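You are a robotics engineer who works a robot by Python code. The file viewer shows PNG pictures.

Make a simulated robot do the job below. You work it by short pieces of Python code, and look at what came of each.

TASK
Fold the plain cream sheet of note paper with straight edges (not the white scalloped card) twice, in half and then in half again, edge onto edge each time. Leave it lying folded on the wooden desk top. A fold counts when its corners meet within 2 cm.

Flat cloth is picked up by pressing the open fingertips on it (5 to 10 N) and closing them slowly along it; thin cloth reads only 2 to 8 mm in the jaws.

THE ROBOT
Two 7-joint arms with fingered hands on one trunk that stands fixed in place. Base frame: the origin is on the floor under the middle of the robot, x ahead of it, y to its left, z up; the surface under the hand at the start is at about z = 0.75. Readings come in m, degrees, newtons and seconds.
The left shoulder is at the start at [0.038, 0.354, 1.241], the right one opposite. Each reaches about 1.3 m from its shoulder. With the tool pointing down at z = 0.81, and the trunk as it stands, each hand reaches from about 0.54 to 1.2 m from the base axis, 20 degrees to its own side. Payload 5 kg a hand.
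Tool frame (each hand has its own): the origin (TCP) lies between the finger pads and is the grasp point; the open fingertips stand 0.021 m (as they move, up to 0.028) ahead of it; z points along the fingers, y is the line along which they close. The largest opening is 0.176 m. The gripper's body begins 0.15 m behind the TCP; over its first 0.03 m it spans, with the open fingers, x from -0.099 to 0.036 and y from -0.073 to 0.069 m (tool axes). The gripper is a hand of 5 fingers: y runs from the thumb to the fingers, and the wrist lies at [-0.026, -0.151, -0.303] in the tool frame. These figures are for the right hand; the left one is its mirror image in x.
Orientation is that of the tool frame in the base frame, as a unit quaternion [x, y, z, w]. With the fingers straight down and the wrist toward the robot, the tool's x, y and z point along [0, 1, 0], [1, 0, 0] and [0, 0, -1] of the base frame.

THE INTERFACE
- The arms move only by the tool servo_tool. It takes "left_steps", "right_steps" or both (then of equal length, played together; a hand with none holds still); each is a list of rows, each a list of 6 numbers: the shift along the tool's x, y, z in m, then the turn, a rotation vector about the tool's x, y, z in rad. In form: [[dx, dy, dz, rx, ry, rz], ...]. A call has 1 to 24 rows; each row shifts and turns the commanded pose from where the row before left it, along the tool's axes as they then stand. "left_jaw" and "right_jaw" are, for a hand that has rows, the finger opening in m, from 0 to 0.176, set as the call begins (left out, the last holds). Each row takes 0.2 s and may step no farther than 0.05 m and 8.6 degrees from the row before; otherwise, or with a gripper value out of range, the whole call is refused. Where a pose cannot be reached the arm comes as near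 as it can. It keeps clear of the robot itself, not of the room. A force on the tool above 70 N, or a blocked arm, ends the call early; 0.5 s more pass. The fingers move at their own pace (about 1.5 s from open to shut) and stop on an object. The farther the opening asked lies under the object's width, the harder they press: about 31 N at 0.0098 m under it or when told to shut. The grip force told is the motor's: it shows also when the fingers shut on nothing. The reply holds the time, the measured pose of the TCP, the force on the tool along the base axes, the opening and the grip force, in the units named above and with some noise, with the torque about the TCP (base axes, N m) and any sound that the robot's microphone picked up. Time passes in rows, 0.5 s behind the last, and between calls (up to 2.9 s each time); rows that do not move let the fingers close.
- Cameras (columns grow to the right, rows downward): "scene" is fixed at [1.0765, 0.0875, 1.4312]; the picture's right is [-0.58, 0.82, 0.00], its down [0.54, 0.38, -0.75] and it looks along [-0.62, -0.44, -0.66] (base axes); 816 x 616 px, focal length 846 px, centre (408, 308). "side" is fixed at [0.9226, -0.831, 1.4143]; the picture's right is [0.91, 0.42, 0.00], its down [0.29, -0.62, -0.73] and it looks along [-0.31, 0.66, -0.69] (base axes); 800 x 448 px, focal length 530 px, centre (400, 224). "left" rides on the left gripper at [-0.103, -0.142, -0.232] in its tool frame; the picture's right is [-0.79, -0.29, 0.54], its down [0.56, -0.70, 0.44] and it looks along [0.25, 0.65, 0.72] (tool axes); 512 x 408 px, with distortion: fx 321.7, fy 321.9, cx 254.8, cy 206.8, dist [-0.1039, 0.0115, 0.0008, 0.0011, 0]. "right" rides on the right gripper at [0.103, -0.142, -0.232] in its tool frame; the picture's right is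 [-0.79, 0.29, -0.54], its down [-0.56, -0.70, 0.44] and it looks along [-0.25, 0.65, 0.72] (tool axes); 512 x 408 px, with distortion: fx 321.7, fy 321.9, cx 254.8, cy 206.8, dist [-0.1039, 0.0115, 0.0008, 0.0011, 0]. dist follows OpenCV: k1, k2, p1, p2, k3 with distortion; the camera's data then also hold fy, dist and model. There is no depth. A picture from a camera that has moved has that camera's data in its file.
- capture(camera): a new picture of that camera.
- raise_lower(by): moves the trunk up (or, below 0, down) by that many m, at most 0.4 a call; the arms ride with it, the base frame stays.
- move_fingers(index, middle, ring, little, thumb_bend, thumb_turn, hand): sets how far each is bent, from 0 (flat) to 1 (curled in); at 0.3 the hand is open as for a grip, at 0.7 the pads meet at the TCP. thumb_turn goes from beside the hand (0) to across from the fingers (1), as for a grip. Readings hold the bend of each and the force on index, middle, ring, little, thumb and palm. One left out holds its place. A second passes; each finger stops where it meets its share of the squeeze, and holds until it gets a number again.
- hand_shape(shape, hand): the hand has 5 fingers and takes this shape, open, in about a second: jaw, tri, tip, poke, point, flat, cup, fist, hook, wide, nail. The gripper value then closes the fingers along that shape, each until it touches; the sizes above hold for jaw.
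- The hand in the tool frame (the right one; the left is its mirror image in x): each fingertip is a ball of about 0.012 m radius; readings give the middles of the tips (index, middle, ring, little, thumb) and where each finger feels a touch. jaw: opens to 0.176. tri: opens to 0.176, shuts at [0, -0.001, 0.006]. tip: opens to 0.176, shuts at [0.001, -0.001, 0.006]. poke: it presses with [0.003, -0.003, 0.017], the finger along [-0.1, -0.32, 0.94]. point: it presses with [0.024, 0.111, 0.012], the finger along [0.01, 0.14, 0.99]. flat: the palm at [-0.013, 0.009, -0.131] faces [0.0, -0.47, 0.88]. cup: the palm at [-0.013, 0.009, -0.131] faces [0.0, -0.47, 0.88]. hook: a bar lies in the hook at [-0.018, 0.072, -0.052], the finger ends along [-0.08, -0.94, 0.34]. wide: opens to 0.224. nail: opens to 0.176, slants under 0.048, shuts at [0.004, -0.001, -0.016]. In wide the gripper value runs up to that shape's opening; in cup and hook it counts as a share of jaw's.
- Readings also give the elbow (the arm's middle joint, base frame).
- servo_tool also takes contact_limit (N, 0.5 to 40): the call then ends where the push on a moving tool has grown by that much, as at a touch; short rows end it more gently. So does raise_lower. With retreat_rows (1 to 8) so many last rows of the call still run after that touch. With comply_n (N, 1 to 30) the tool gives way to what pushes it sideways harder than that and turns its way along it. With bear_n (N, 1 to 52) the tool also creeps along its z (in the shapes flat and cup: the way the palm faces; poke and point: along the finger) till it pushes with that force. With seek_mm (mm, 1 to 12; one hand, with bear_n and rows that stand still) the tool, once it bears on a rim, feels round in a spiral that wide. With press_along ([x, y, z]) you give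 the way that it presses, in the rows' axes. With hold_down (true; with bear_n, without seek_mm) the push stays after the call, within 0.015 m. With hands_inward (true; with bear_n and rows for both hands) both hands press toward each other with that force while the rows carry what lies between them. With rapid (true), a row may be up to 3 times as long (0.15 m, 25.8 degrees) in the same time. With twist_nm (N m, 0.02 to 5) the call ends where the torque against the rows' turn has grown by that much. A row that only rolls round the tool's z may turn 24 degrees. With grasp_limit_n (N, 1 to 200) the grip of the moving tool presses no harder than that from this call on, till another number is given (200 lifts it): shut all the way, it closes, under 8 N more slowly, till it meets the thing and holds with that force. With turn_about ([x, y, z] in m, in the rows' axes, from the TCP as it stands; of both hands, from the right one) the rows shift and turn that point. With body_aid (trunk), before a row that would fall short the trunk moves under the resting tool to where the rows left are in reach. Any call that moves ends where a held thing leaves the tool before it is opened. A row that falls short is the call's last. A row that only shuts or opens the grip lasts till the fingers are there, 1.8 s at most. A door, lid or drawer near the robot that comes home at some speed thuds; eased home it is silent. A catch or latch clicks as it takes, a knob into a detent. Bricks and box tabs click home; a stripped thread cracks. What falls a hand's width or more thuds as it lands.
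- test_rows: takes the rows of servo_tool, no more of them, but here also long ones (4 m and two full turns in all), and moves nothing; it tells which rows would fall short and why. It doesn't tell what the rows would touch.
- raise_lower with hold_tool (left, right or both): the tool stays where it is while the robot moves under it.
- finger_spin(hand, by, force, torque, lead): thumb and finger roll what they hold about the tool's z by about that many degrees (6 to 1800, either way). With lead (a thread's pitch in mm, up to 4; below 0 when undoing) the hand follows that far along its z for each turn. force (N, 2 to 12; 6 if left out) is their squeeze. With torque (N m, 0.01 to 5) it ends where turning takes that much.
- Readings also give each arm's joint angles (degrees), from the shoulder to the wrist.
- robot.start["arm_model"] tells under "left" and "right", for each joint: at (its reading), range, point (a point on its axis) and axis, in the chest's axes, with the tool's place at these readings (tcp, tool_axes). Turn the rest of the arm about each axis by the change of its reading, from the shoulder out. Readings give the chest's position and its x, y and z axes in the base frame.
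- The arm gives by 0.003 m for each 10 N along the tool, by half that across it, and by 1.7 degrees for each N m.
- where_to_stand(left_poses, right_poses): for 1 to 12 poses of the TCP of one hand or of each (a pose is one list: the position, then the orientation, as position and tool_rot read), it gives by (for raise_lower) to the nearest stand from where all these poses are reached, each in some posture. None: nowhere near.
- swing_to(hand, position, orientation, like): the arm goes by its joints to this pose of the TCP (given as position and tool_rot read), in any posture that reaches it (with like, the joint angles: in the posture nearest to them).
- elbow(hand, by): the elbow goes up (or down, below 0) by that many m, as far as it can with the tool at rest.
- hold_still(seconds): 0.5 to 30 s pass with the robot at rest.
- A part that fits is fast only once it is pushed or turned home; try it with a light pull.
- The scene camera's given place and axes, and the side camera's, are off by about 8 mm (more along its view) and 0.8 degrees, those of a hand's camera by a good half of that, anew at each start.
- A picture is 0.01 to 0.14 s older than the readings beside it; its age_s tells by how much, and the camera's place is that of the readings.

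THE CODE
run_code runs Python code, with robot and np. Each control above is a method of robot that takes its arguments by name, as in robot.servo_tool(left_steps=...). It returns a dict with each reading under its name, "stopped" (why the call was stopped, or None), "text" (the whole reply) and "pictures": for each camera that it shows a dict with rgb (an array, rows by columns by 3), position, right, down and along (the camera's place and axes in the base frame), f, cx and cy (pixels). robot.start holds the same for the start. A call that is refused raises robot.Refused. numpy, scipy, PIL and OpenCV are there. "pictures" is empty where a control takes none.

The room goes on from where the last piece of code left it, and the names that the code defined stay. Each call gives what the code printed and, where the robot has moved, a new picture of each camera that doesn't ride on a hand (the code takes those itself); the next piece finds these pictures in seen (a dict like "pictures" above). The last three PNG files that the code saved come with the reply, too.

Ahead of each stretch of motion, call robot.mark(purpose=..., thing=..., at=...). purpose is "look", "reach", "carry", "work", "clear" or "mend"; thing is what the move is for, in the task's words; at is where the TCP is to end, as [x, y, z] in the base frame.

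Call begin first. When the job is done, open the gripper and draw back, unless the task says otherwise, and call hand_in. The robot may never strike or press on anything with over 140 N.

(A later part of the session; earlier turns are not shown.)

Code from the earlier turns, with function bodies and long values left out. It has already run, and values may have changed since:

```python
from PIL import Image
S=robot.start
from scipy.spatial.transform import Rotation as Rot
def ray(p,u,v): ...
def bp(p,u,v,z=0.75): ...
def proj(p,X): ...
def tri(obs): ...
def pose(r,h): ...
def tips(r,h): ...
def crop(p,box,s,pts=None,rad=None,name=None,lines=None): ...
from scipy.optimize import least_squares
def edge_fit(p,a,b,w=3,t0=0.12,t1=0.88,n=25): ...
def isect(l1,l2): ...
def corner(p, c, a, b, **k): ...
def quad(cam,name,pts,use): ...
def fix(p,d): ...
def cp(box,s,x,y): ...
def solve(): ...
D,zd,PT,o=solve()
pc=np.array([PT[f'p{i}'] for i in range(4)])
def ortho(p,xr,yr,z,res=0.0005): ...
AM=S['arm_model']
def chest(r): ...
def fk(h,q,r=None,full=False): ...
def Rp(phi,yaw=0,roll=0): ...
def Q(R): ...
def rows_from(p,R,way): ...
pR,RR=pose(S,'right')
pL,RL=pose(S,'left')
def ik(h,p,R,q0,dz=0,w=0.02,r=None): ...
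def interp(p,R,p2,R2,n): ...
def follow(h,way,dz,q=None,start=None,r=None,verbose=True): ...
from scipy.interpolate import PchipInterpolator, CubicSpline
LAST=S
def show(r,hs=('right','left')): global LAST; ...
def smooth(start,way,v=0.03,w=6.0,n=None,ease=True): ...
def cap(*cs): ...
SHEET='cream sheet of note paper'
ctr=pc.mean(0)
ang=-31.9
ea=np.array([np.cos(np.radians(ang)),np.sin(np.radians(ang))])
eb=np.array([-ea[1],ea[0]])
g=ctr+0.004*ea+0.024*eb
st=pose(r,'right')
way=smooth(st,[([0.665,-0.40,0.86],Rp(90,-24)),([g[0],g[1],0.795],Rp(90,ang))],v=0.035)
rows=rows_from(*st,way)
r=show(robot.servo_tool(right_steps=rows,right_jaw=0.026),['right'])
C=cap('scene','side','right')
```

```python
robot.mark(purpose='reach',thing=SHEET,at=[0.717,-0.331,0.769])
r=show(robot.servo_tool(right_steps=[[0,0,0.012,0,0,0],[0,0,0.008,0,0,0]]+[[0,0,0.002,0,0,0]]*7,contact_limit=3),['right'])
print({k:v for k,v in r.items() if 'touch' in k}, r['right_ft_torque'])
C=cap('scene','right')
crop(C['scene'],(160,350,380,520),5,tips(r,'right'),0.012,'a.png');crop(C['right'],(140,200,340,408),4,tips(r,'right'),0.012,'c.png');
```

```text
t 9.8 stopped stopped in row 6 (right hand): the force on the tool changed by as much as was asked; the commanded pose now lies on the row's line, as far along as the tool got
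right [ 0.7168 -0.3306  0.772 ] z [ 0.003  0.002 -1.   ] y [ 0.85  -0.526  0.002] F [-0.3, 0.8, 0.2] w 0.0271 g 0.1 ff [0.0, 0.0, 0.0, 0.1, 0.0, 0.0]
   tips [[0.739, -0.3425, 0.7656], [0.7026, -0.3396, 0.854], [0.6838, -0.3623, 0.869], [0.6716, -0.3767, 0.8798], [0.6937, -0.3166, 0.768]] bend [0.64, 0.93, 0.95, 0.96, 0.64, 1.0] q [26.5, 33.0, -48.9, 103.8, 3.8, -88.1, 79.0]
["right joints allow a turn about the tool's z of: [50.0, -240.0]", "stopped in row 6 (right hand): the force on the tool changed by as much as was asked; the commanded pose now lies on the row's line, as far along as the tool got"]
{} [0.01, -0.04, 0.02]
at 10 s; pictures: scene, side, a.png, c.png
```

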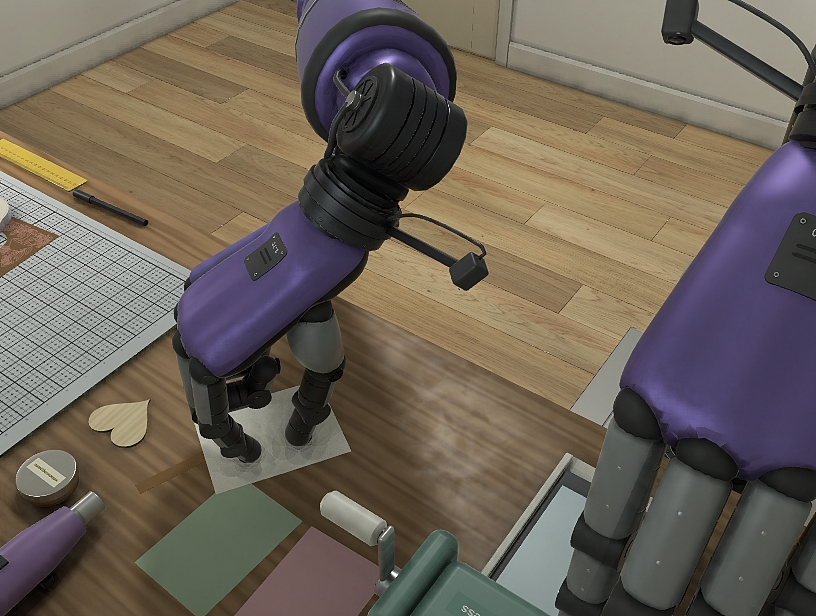

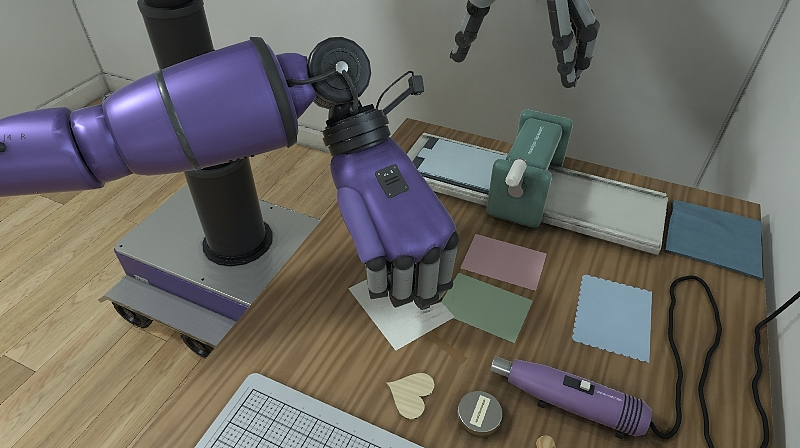

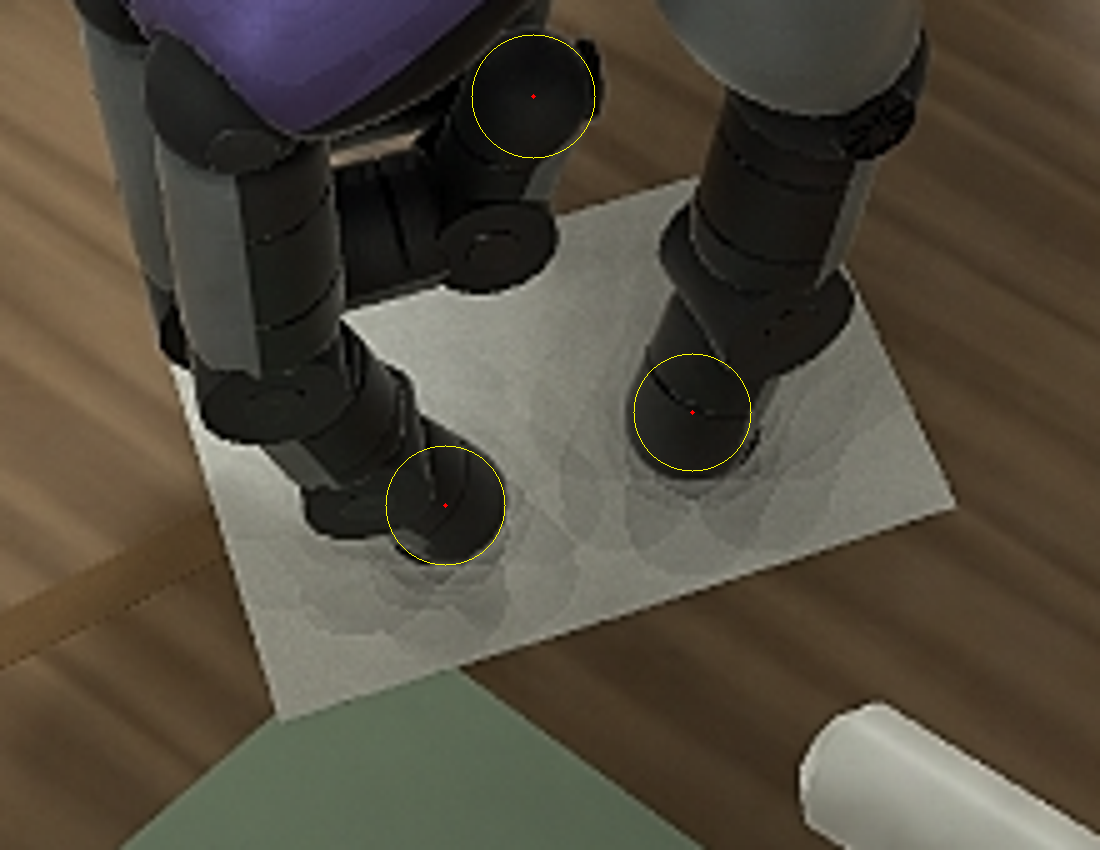

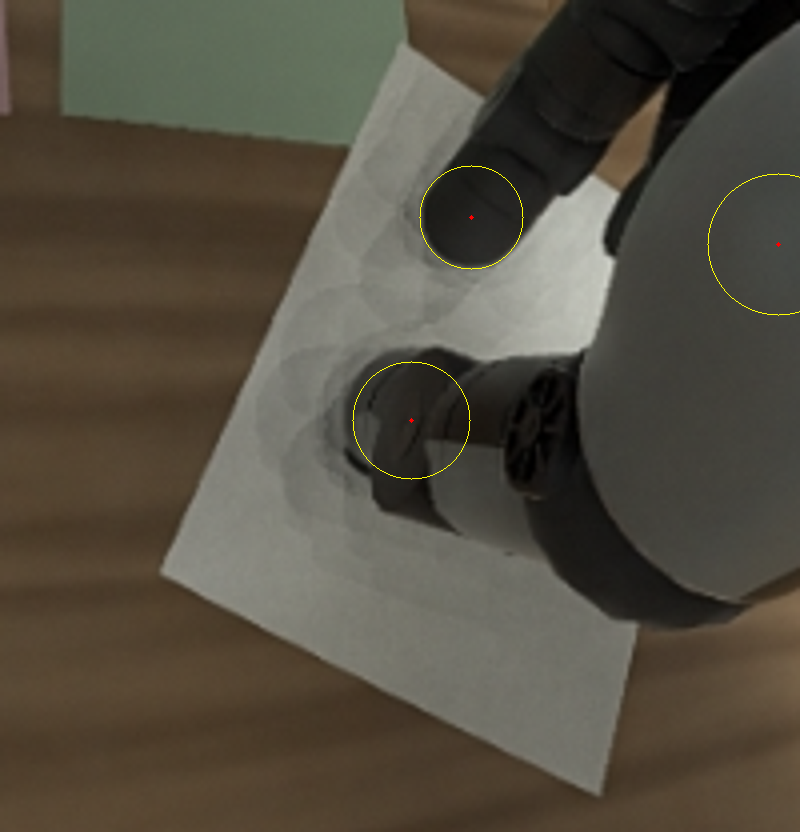

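```python
st=pose(LAST,'right');z0=st[0][2]
rel=np.array([(st[0][:2]-ctr)@ea,(st[0][:2]-ctr)@eb]);print(rel)
goal=np.array([0.527+rel[0],-0.34+rel[1],z0])
robot.mark(purpose='carry',thing=SHEET,at=[float(v) for v in goal])
mid=np.array([0.66,-0.322,z0])
way=smooth(st,[(mid,Rp(90,-22))],v=0.012)
r=show(robot.servo_tool(right_steps=[[0]*6]*3+rows_from(st[0],Rp(90,-31.8),way),bear_n=4),['right'])
C=cap('scene','right')
crop(C['scene'],(130,300,430,540),4,tips(r,'right'),0.012,'a.png');crop(C['right'],(140,200,340,408),4,tips(r,'right'),0.012,'c.png');
```

```text
[0.0026 0.0234]
t 12.1 stopped None
right [ 0.6626 -0.3223  0.772 ] z [ 0.004  0.001 -1.   ] y [ 0.925 -0.38   0.004] F [1.4, -1.6, 6.5] w 0.025 g 0.1 ff [4.4, 0.1, 0.0, 0.1, 2.0, 0.0]
   tips [[0.6868, -0.3323, 0.7654], [0.65, -0.3333, 0.854], [0.6351, -0.3588, 0.8691], [0.6254, -0.3749, 0.8798], [0.6367, -0.312, 0.7651]] bend [0.63, 0.93, 0.95, 0.96, 0.64, 1.0] q [22.2, 38.3, -50.0, 111.9, 4.4, -84.1, 75.2]
["right joints allow a turn about the tool's z of: [50.0, -240.0]"]
at 12 s; pictures: scene, side, a.png, c.png
```

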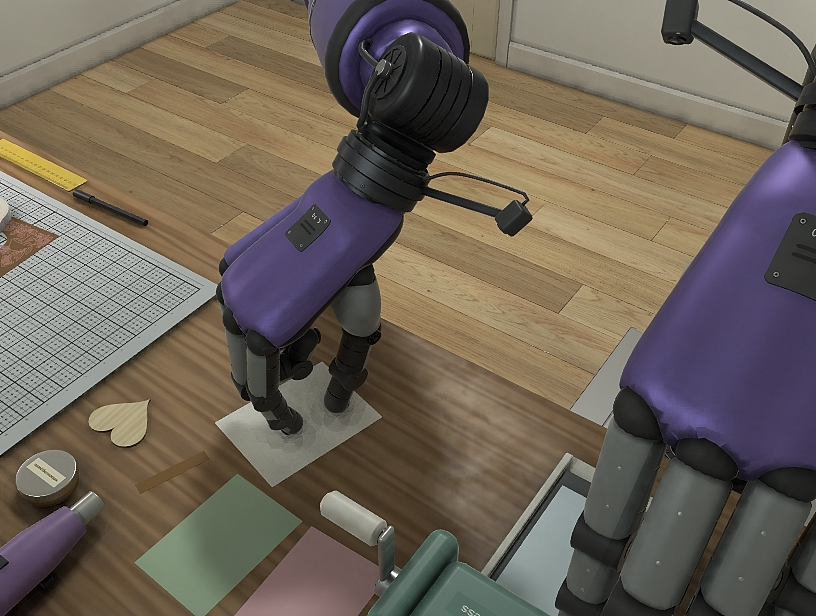

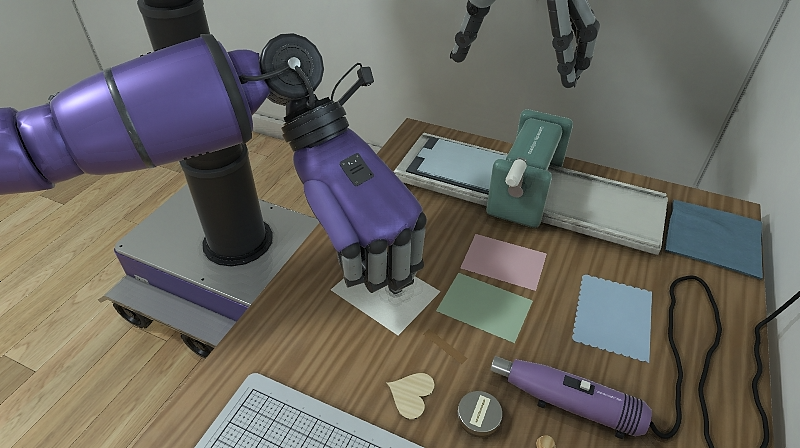

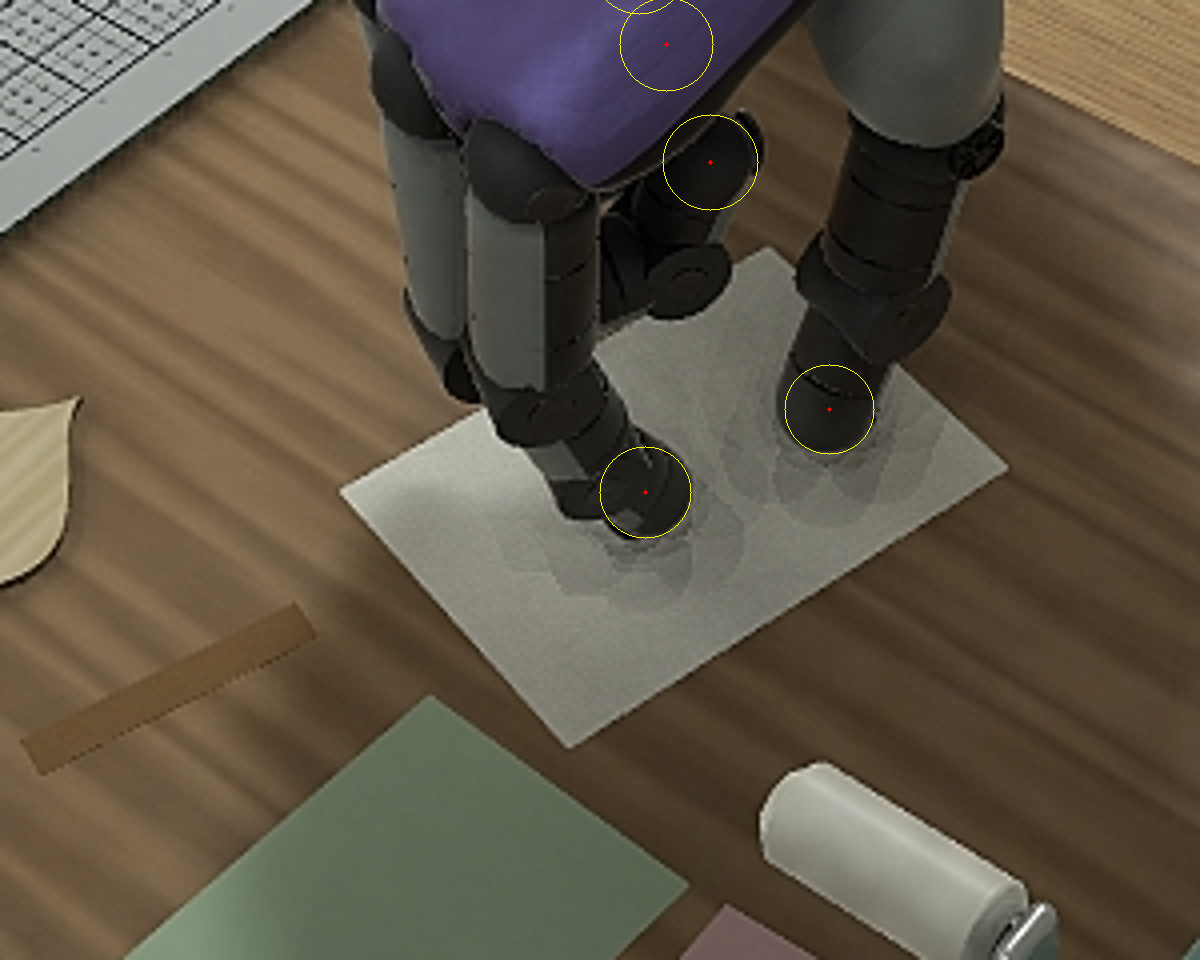

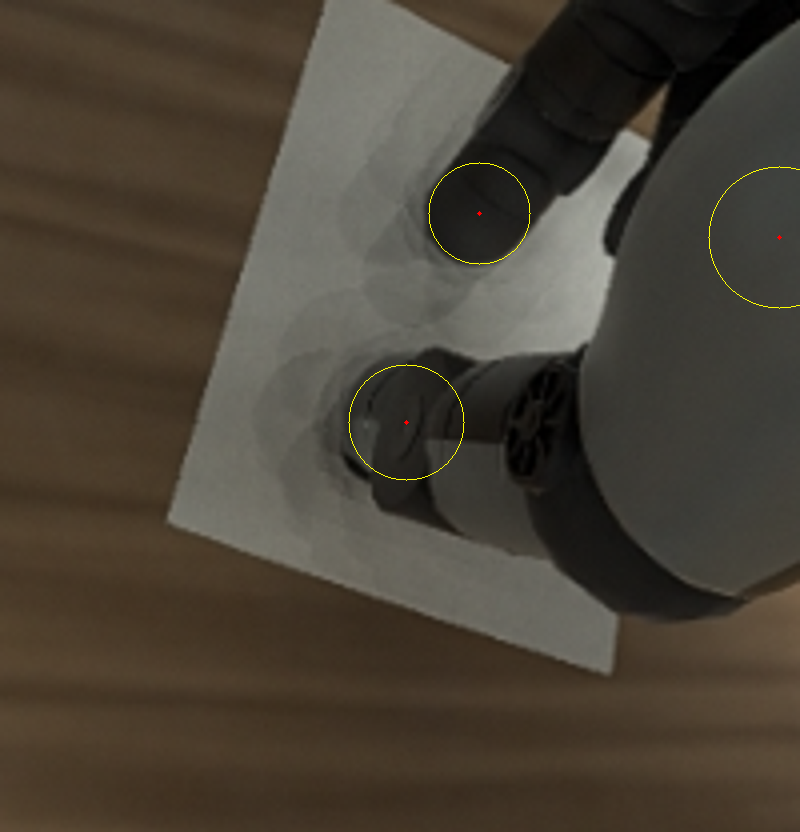

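```python
ZP=0.7525
def quad_from(p,px,z=ZP,w=2.5):
    px=[np.array(a,float) for a in px];n=len(px)
    out=[isect(edge_fit(p,px[i],px[i-1],t0=0.05,t1=0.3,w=w),edge_fit(p,px[i],px[(i+1)%n],t0=0.05,t1=0.25,w=w)) for i in range(n)]
    return np.array([bp(p,*a,z) for a in out])
def rect_info(q):
    e=(q[2]-q[1]+q[3]-q[0])[:2];f=(q[1]-q[0]+q[2]-q[3])[:2]
    print('corners',q[:,:2].round(4).tolist(),'sides',[round(float(np.linalg.norm(q[i]-q[i-1])),4) for i in range(4)])
    a=np.degrees(np.arctan2(e[1],e[0]));a2=np.degrees(np.arctan2(f[1],f[0]))-90
    print('centre',q.mean(0),'angle',a,a2);return q.mean(0)[:2],(a+a2)/2
q=quad_from(C['scene'],[cp((130,300),4,*a) for a in [(769,246),(1009,467),(570,749),(340,491)]])
c1,a1=rect_info(q)
def unit(a): return np.array([np.cos(np.radians(a)),np.sin(np.radians(a))])
for X in [pose(r,'right')[0]]+list(tips(r,'right')[[0,4]]): print((X[:2]-c1)@unit(a1),(X[:2]-c1)@unit(a1+90))
print(r['text'])
```

```text
corners [[0.5903, -0.371], [0.6166, -0.2677], [0.7523, -0.3017], [0.7258, -0.4065]] sides [0.14, 0.1066, 0.1399, 0.1081]
centre [ 0.6712 -0.3367  0.7525] angle -14.377027263212995 -14.221077225123665
-0.011925339080657571 0.011811867852087878
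0.014031124341816996 0.008061641900768904
-0.03956488475616238 0.015425829767013665
t: 12.1
left_position: [0.7379, 0.0468, 0.9795]
left_tool_rot: [0.707, 0.707, 0.0, 0.0]
left_wrist_force: [0.4, 0.0, -0.7]
left_ft_torque: [-0.01, -0.01, 0.03]
left_gripper_width: 0.1757
left_grasp_force: 0.1
left_shape: jaw
left_bend: [0.3, 0.3, 0.3, 0.3, 0.3, 0.97]
left_finger forces: [0.0, 0.0, 0.1, 0.0, 0.1, 0.1]
left_fingertips: [[-0.0115, 0.1006, 0.006], [0.0186, 0.0993, 0.0062], [0.0476, 0.1013, -0.0002], [0.0747, 0.0981, -0.0318], [0.0004, -0.1009, 0.0043]]
left_joint angles: [75.0, 24.2, -89.9, 106.6, 37.0, -83.9, 85.3]
left_elbow: [0.477, 0.5233, 1.3177]
right_position: [0.6626, -0.3223, 0.772]
right_tool_rot: [0.831, 0.557, 0.002, 0.001]
right_wrist_force: [1.4, -1.6, 6.5]
right_ft_torque: [-0.01, -0.04, -0.02]
right_gripper_width: 0.025
right_grasp_force: 0.1
right_shape: tip
right_bend: [0.63, 0.93, 0.95, 0.96, 0.64, 1.0]
right_finger forces: [4.4, 0.1, 0.0, 0.1, 2.0, 0.0]
right_fingertips: [[-0.0001, 0.0262, 0.0067], [-0.0148, -0.0072, -0.0821], [-0.044, -0.0112, -0.0972], [-0.0626, -0.014, -0.108], [-0.0003, -0.0279, 0.0068]]
right_touch: [[0.0047, 0.0293, 0.0215], -, -, -, [0.0067, -0.0334, 0.0223]]
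right_joint angles: [22.2, 38.3, -50.0, 111.9, 4.4, -84.1, 75.2]
right_elbow: [0.1984, -0.6409, 1.0705]
right joints allow a turn about the tool's z of: [50.0, -240.0]
trunk travel left (down, up): [-0.601, 0.2]
chest position: [0.0229, -0.0002, 1.4429]
chest axes: [[0.9997, -0.0001, -0.0232], [0.0001, 1.0, -0.0001], [0.0232, 0.0001, 0.9997]]
at 12 s; pictures: none, as the robot has not moved
```

```python
def drag_goal(h,c,a,c2,a2):
    p,R=pose(LAST,h);T=Rot.from_euler('z',a2-a,degrees=True).as_matrix()
    p2=T@(p-np.array([*c,0]))+np.array([*c2,0]);return p2,T@R
st=pose(LAST,'right')
gp,gR=drag_goal('right',c1,a1,(0.585,-0.34),0)
way=smooth(st,[(gp,gR)],v=0.008)
print(len(way))
r=show(robot.servo_tool(right_steps=rows_from(*st,way),bear_n=6),['right']);print(r['right_touch'] if 'right_touch' in r else None)
C=cap('scene','right')
crop(C['scene'],(180,280,480,520),4,tips(r,'right'),0.012,'a.png');crop(C['right'],(140,200,340,408),4,tips(r,'right'),0.012,'c.png');
```

```text
13
t 15.2 stopped None
right [ 0.5729 -0.3297  0.7717] z [ 0.013  0.003 -1.   ] y [ 0.991 -0.134  0.012] F [3.7, -1.0, 6.9] w 0.0219 g 0.4 ff [7.2, 0.0, 0.0, 0.0, 0.4, 0.1]
   tips [[0.5984, -0.3323, 0.7649], [0.5626, -0.3441, 0.8564], [0.5534, -0.3707, 0.8695], [0.5486, -0.3917, 0.8814], [0.5506, -0.3265, 0.767]] bend [0.63, 0.94, 0.96, 0.97, 0.65, 1.0] q [14.7, 48.6, -51.3, 122.7, 4.5, -74.2, 70.1]
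["right joints allow a turn about the tool's z of: [90.0, -250.0]"]
[[0.006, 0.0275, 0.0213], None, None, None, [0.0055, -0.0283, 0.0223]]
at 15 s; pictures: scene, side, a.png, c.png
```

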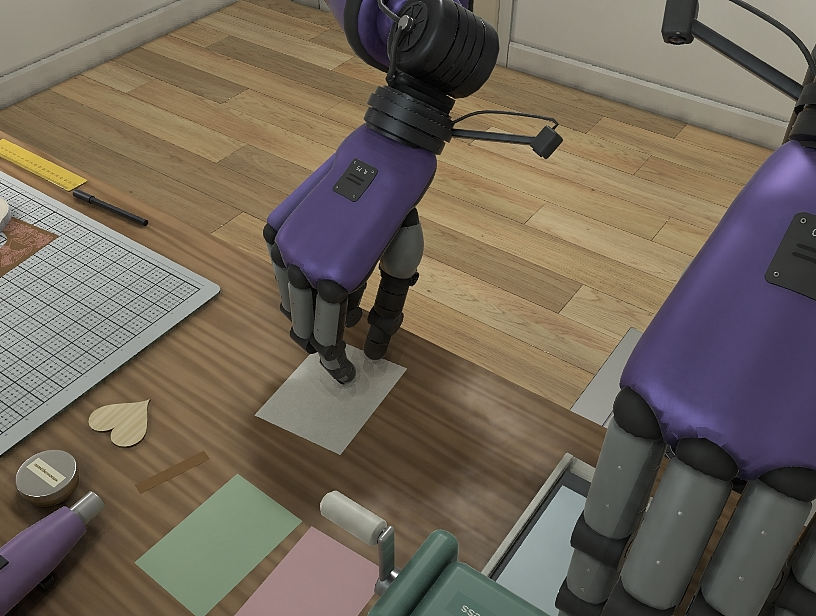

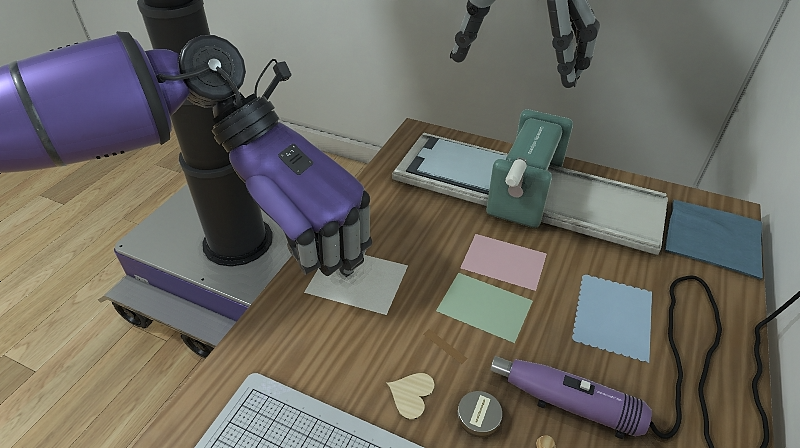

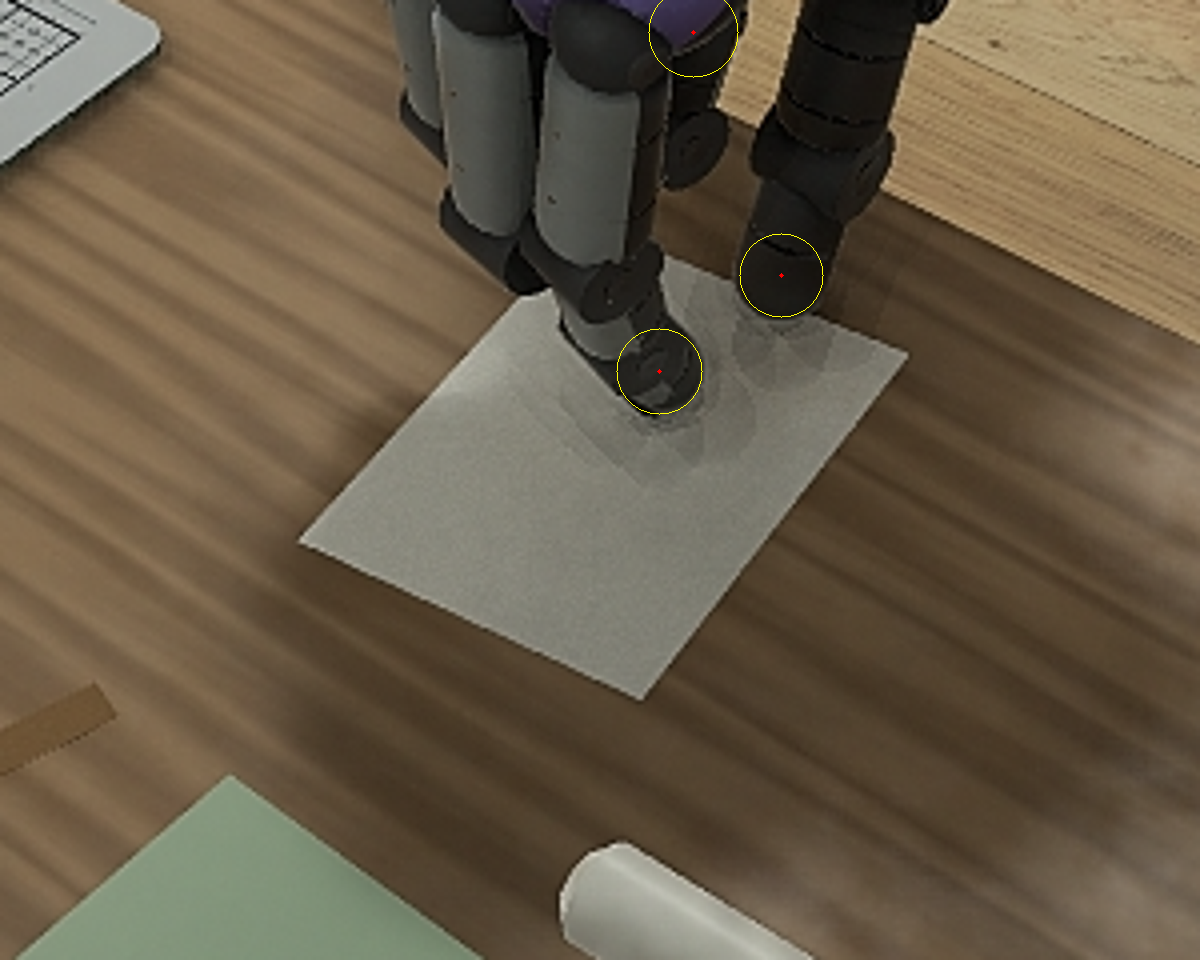

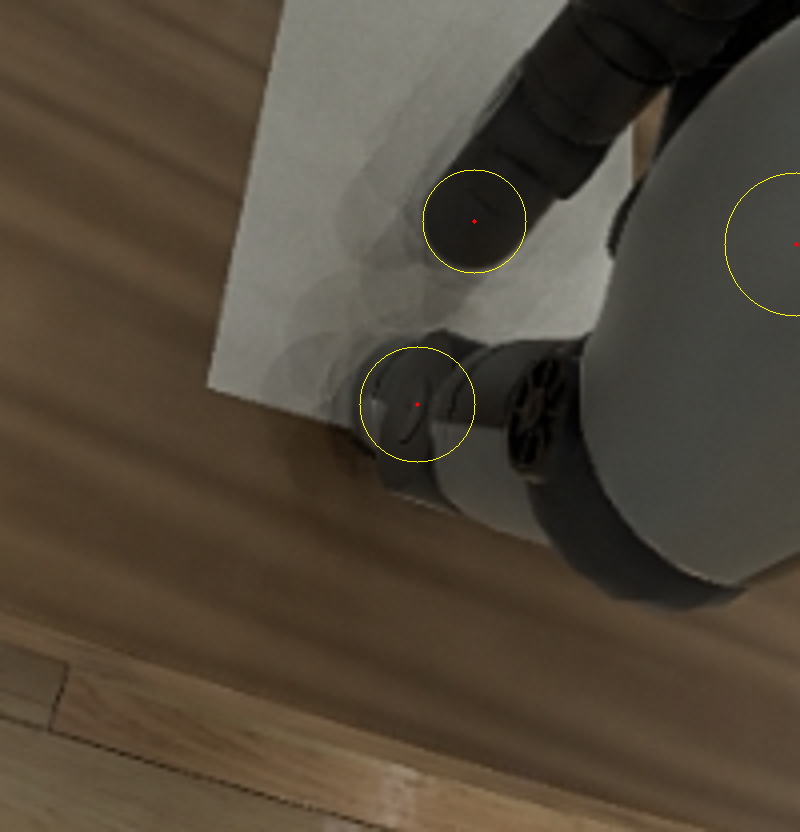

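```python
p=C['scene'];B=(180,280)
A1,A2,A3=[cp(B,4,*a) for a in [(908,353),(641,700),(298,541)]]
l_left=edge_fit(p,A1,A2);l_far=edge_fit(p,A2,A3);l_right=edge_fit(p,A3,cp(B,4,520,297));l_near=edge_fit(p,A1,cp(B,4,820,317))
q=np.array([bp(p,*a,ZP) for a in [isect(l_right,l_near),isect(l_near,l_left),isect(l_left,l_far),isect(l_far,l_right)]])
c2,a2=rect_info(q)
for X in [pose(r,'right')[0]]+list(tips(r,'right')[[0,4]]): print((X[:2]-c2)@unit(a2),(X[:2]-c2)@unit(a2+90))
Image.fromarray(ortho(C['scene'],(0.46,0.74),(-0.48,-0.2),ZP,0.0003)).save('a.png')
```

```text
corners [[0.5558, -0.3947], [0.5431, -0.2873], [0.6822, -0.2723], [0.6938, -0.3797]] sides [0.1388, 0.1081, 0.14, 0.108]
centre [ 0.6187 -0.3335  0.7525] angle 6.19056585486207 6.450711131739823
-0.04515110477001772 0.00880698310232443
-0.020125174482335938 0.0034170382401161655
-0.066968732500449 0.014486489233495924
at 15 s; pictures: a.png
```

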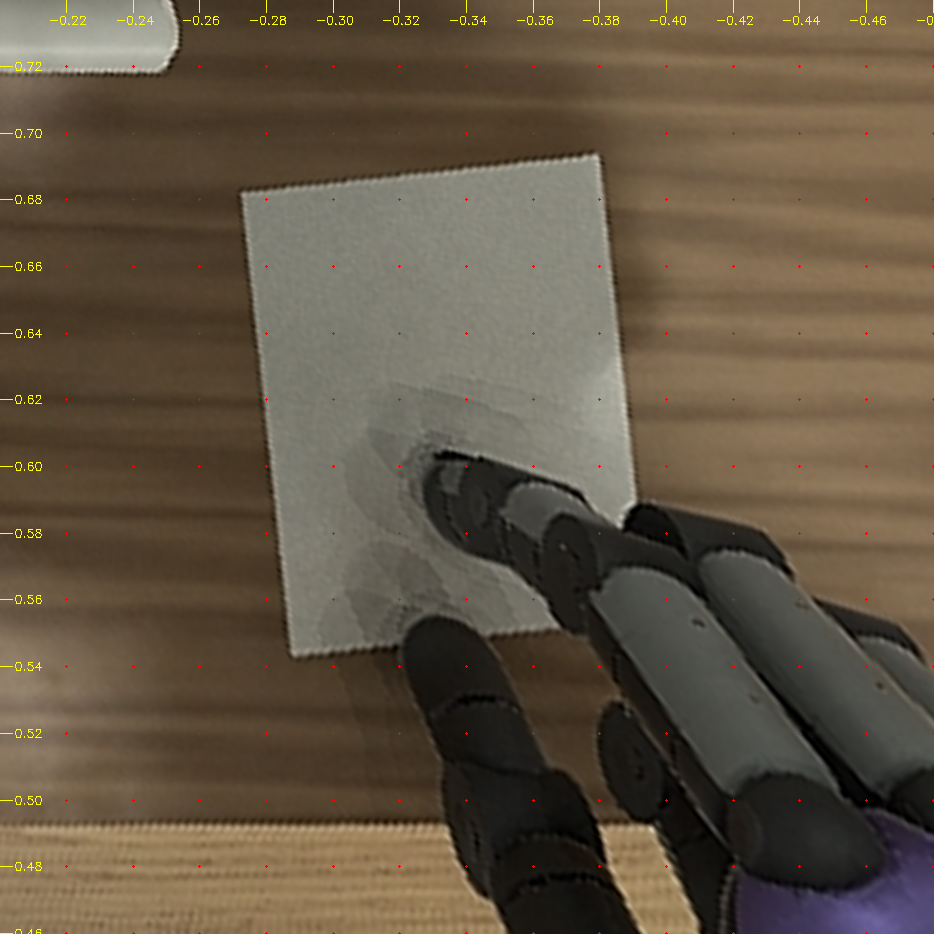

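```python
st=pose(LAST,'right')
g=c2+0.021*unit(a2)
robot.mark(purpose='mend',thing=SHEET,at=[float(g[0]),float(g[1]),0.772])
way=smooth(st,[([0.576,-0.330,0.787],Rp(90,-6)),([g[0]-0.012,g[1],0.789],Rp(90,5)),([g[0],g[1],0.775],Rp(90,6))],v=0.016)
r=show(robot.servo_tool(right_steps=rows_from(*st,way),right_jaw=0.048),['right'])
st=pose(r,'right')
robot.mark(purpose='carry',thing=SHEET,at=[0.49,-0.335,0.772])
way=smooth(st,[([0.56,-0.333,st[0][2]],Rp(90,0))],v=0.009)
r=show(robot.servo_tool(right_steps=[[0]*6]*4+rows_from(*st,way),bear_n=4),['right']);print(r.get('right_touch'))
C=cap('scene','right','side')
crop(C['scene'],(200,260,500,500),4,tips(r,'right'),0.012,'a.png');Image.fromarray(ortho(C['scene'],(0.42,0.70),(-0.48,-0.2),ZP,0.0003)).save('b.png')
```

```text
t 17.1 stopped None
right [ 0.639  -0.3302  0.7734] z [-0.012 -0.008 -1.   ] y [ 0.994  0.106 -0.013] F [1.0, 0.2, 2.3] w 0.0456 g 0.0 ff [2.4, 0.0, 0.0, 0.0, 0.0, 0.1]
   tips [[0.6742, -0.3262, 0.7659], [0.6354, -0.3447, 0.8548], [0.6328, -0.374, 0.8712], [0.6326, -0.3943, 0.8813], [0.6012, -0.3337, 0.7692]] bend [0.59, 0.93, 0.95, 0.96, 0.59, 1.0] q [23.1, 49.6, -52.9, 114.7, 17.6, -63.0, 53.9]
["right joints allow a turn about the tool's z of: [110.0, -220.0]"]
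t 20.6 stopped None
right [ 0.5593 -0.3328  0.7724] z [ 0.004  0.004 -1.   ] y [1.    0.006 0.004] F [0.8, -0.7, 5.6] w 0.0518 g 0.0 ff [1.1, 0.0, 0.1, 0.0, 0.0, 0.0]
   tips [[0.5954, -0.3322, 0.7662], [0.5522, -0.348, 0.8553], [0.547, -0.3776, 0.8699], [0.5446, -0.3974, 0.8796], [0.5207, -0.3327, 0.7667]] bend [0.59, 0.93, 0.95, 0.96, 0.58, 1.0] q [13.8, 52.3, -51.0, 123.7, 8.0, -67.6, 64.2]
["right joints allow a turn about the tool's z of: [100.0, -250.0]"]
[[0.0051, 0.0385, 0.0223], None, None, None, None]
at 21 s; pictures: scene, side, a.png, b.png
```

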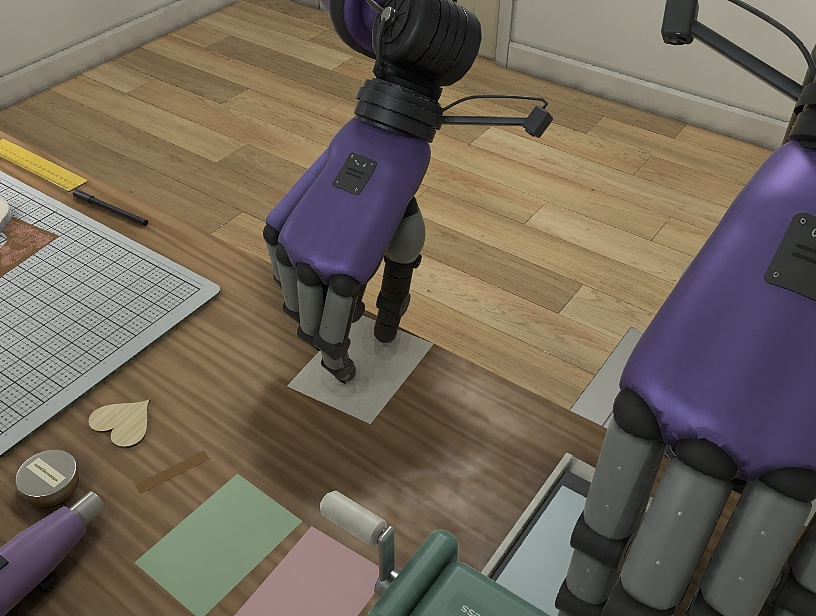

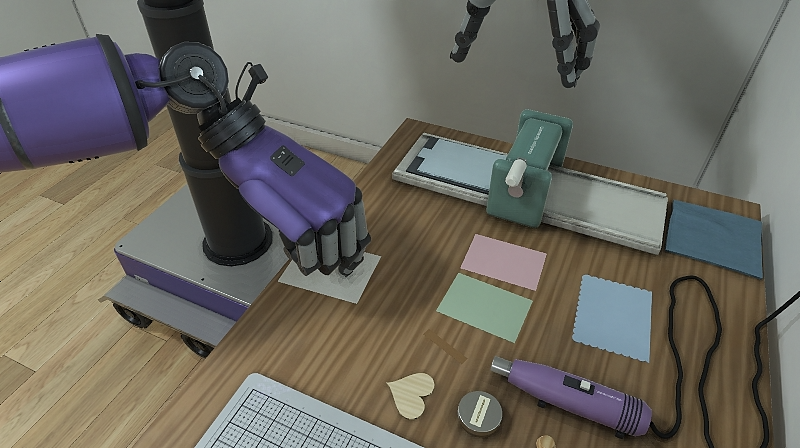

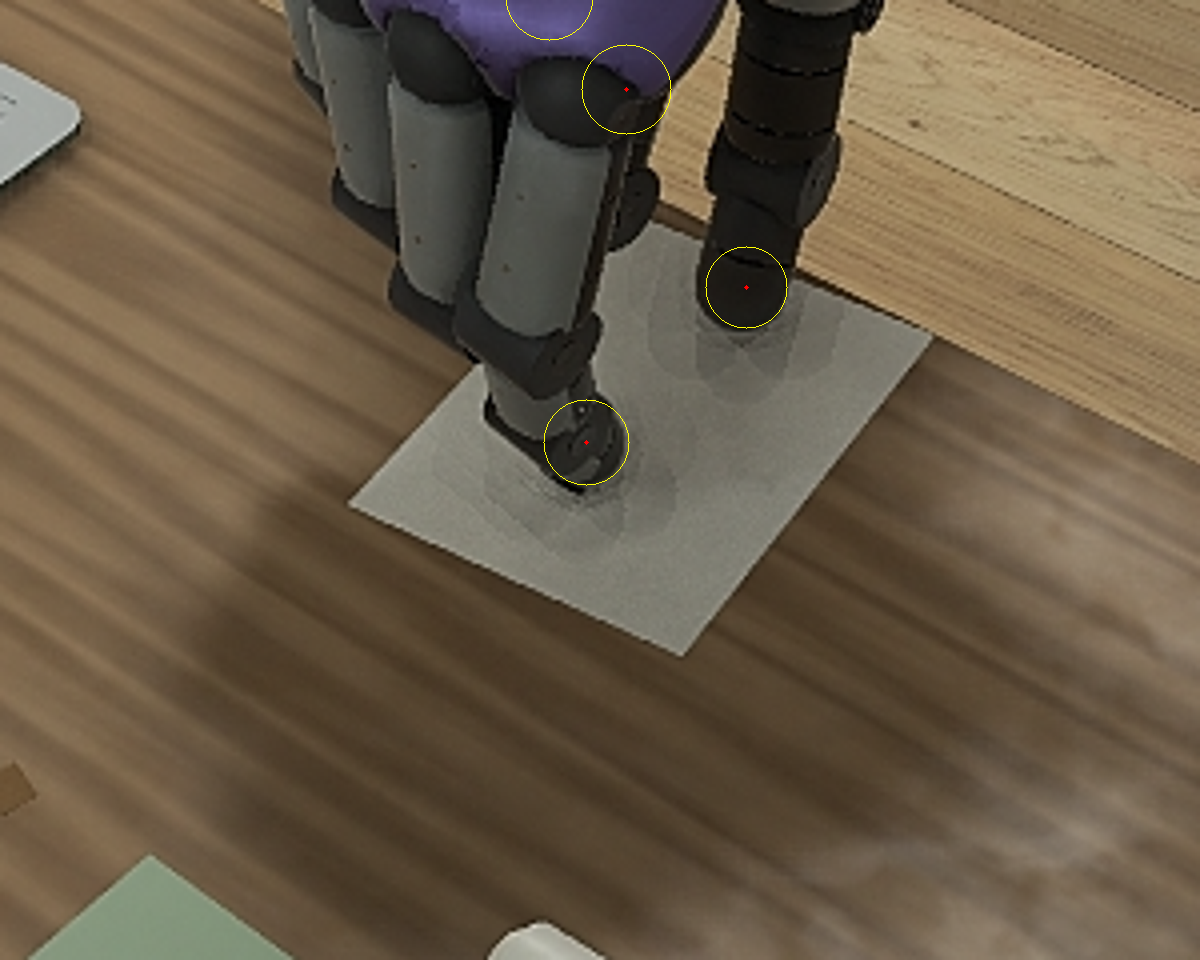

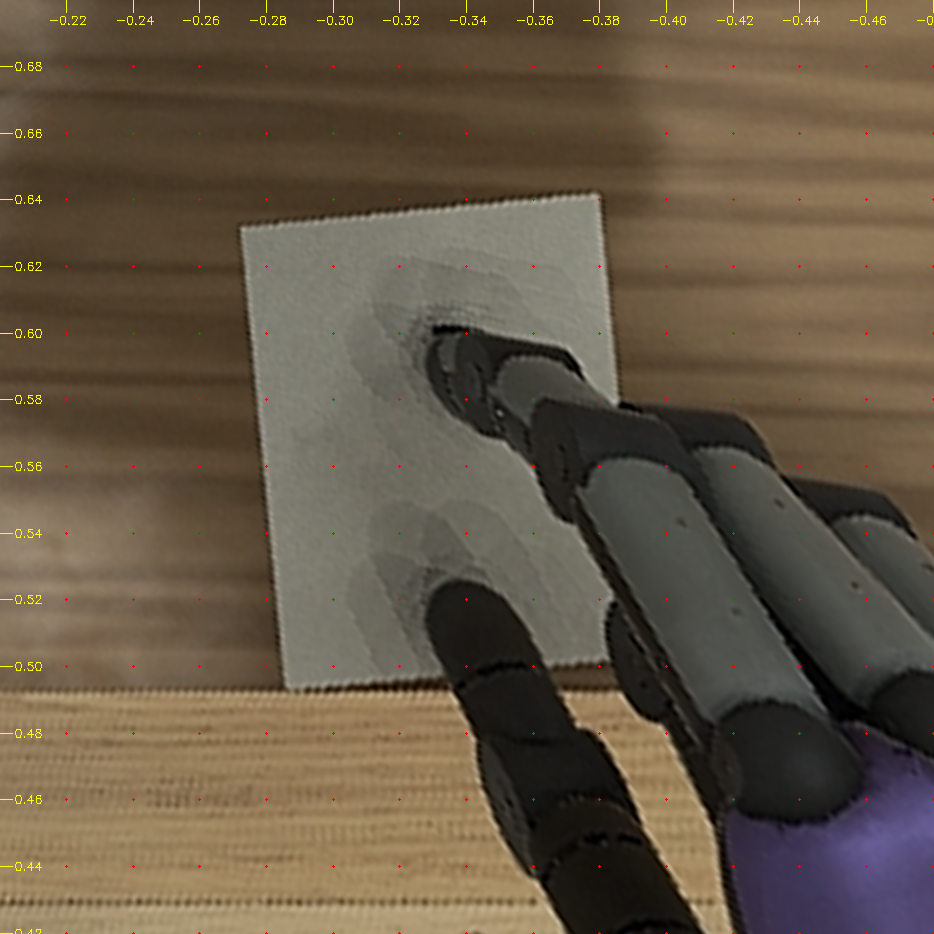

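```python
st=pose(LAST,'right')
way=smooth(st,[([0.498,-0.336,st[0][2]],Rp(91,0))],v=0.009)
r=show(robot.servo_tool(right_steps=rows_from(*st,way),bear_n=3),['right']);print(r.get('right_touch'))
ZD=(0.7507,0.0007)
D,zd,PT,o=solve();ZP=0.751
C=cap('scene','right','side')
crop(C['scene'],(230,240,500,470),4,tips(r,'right'),0.012,'a.png');Image.fromarray(ortho(C['scene'],(0.42,0.70),(-0.48,-0.2),ZP,0.0003)).save('b.png');crop(C['right'],(100,150,400,408),4,tips(r,'right'),0.012,'c.png');
```

```text
t 22.6 stopped None
right [ 0.4988 -0.3346  0.773 ] z [-0.01   0.004 -1.   ] y [ 1.    -0.006 -0.01 ] F [1.5, 0.9, 4.0] w 0.0494 g 0.0 ff [3.7, 0.0, 0.0, 0.1, 0.0, 0.0]
   tips [[0.5355, -0.3346, 0.7655], [0.4927, -0.3497, 0.856], [0.4874, -0.3792, 0.8706], [0.4849, -0.3991, 0.8804], [0.4601, -0.3341, 0.7679]] bend [0.58, 0.93, 0.95, 0.96, 0.58, 1.0] q [8.0, 55.0, -50.8, 129.4, 3.9, -69.4, 67.8]
["right joints allow a turn about the tool's z of: [60.0, -270.0]"]
[[0.0046, 0.0389, 0.0219], None, None, None, None]
cost 14.261007350899279 129 z 0.7510288354880964 0.000660375408181368 xy sd [0.001  0.0012]
at 23 s; pictures: scene, side, a.png, b.png, c.png
```

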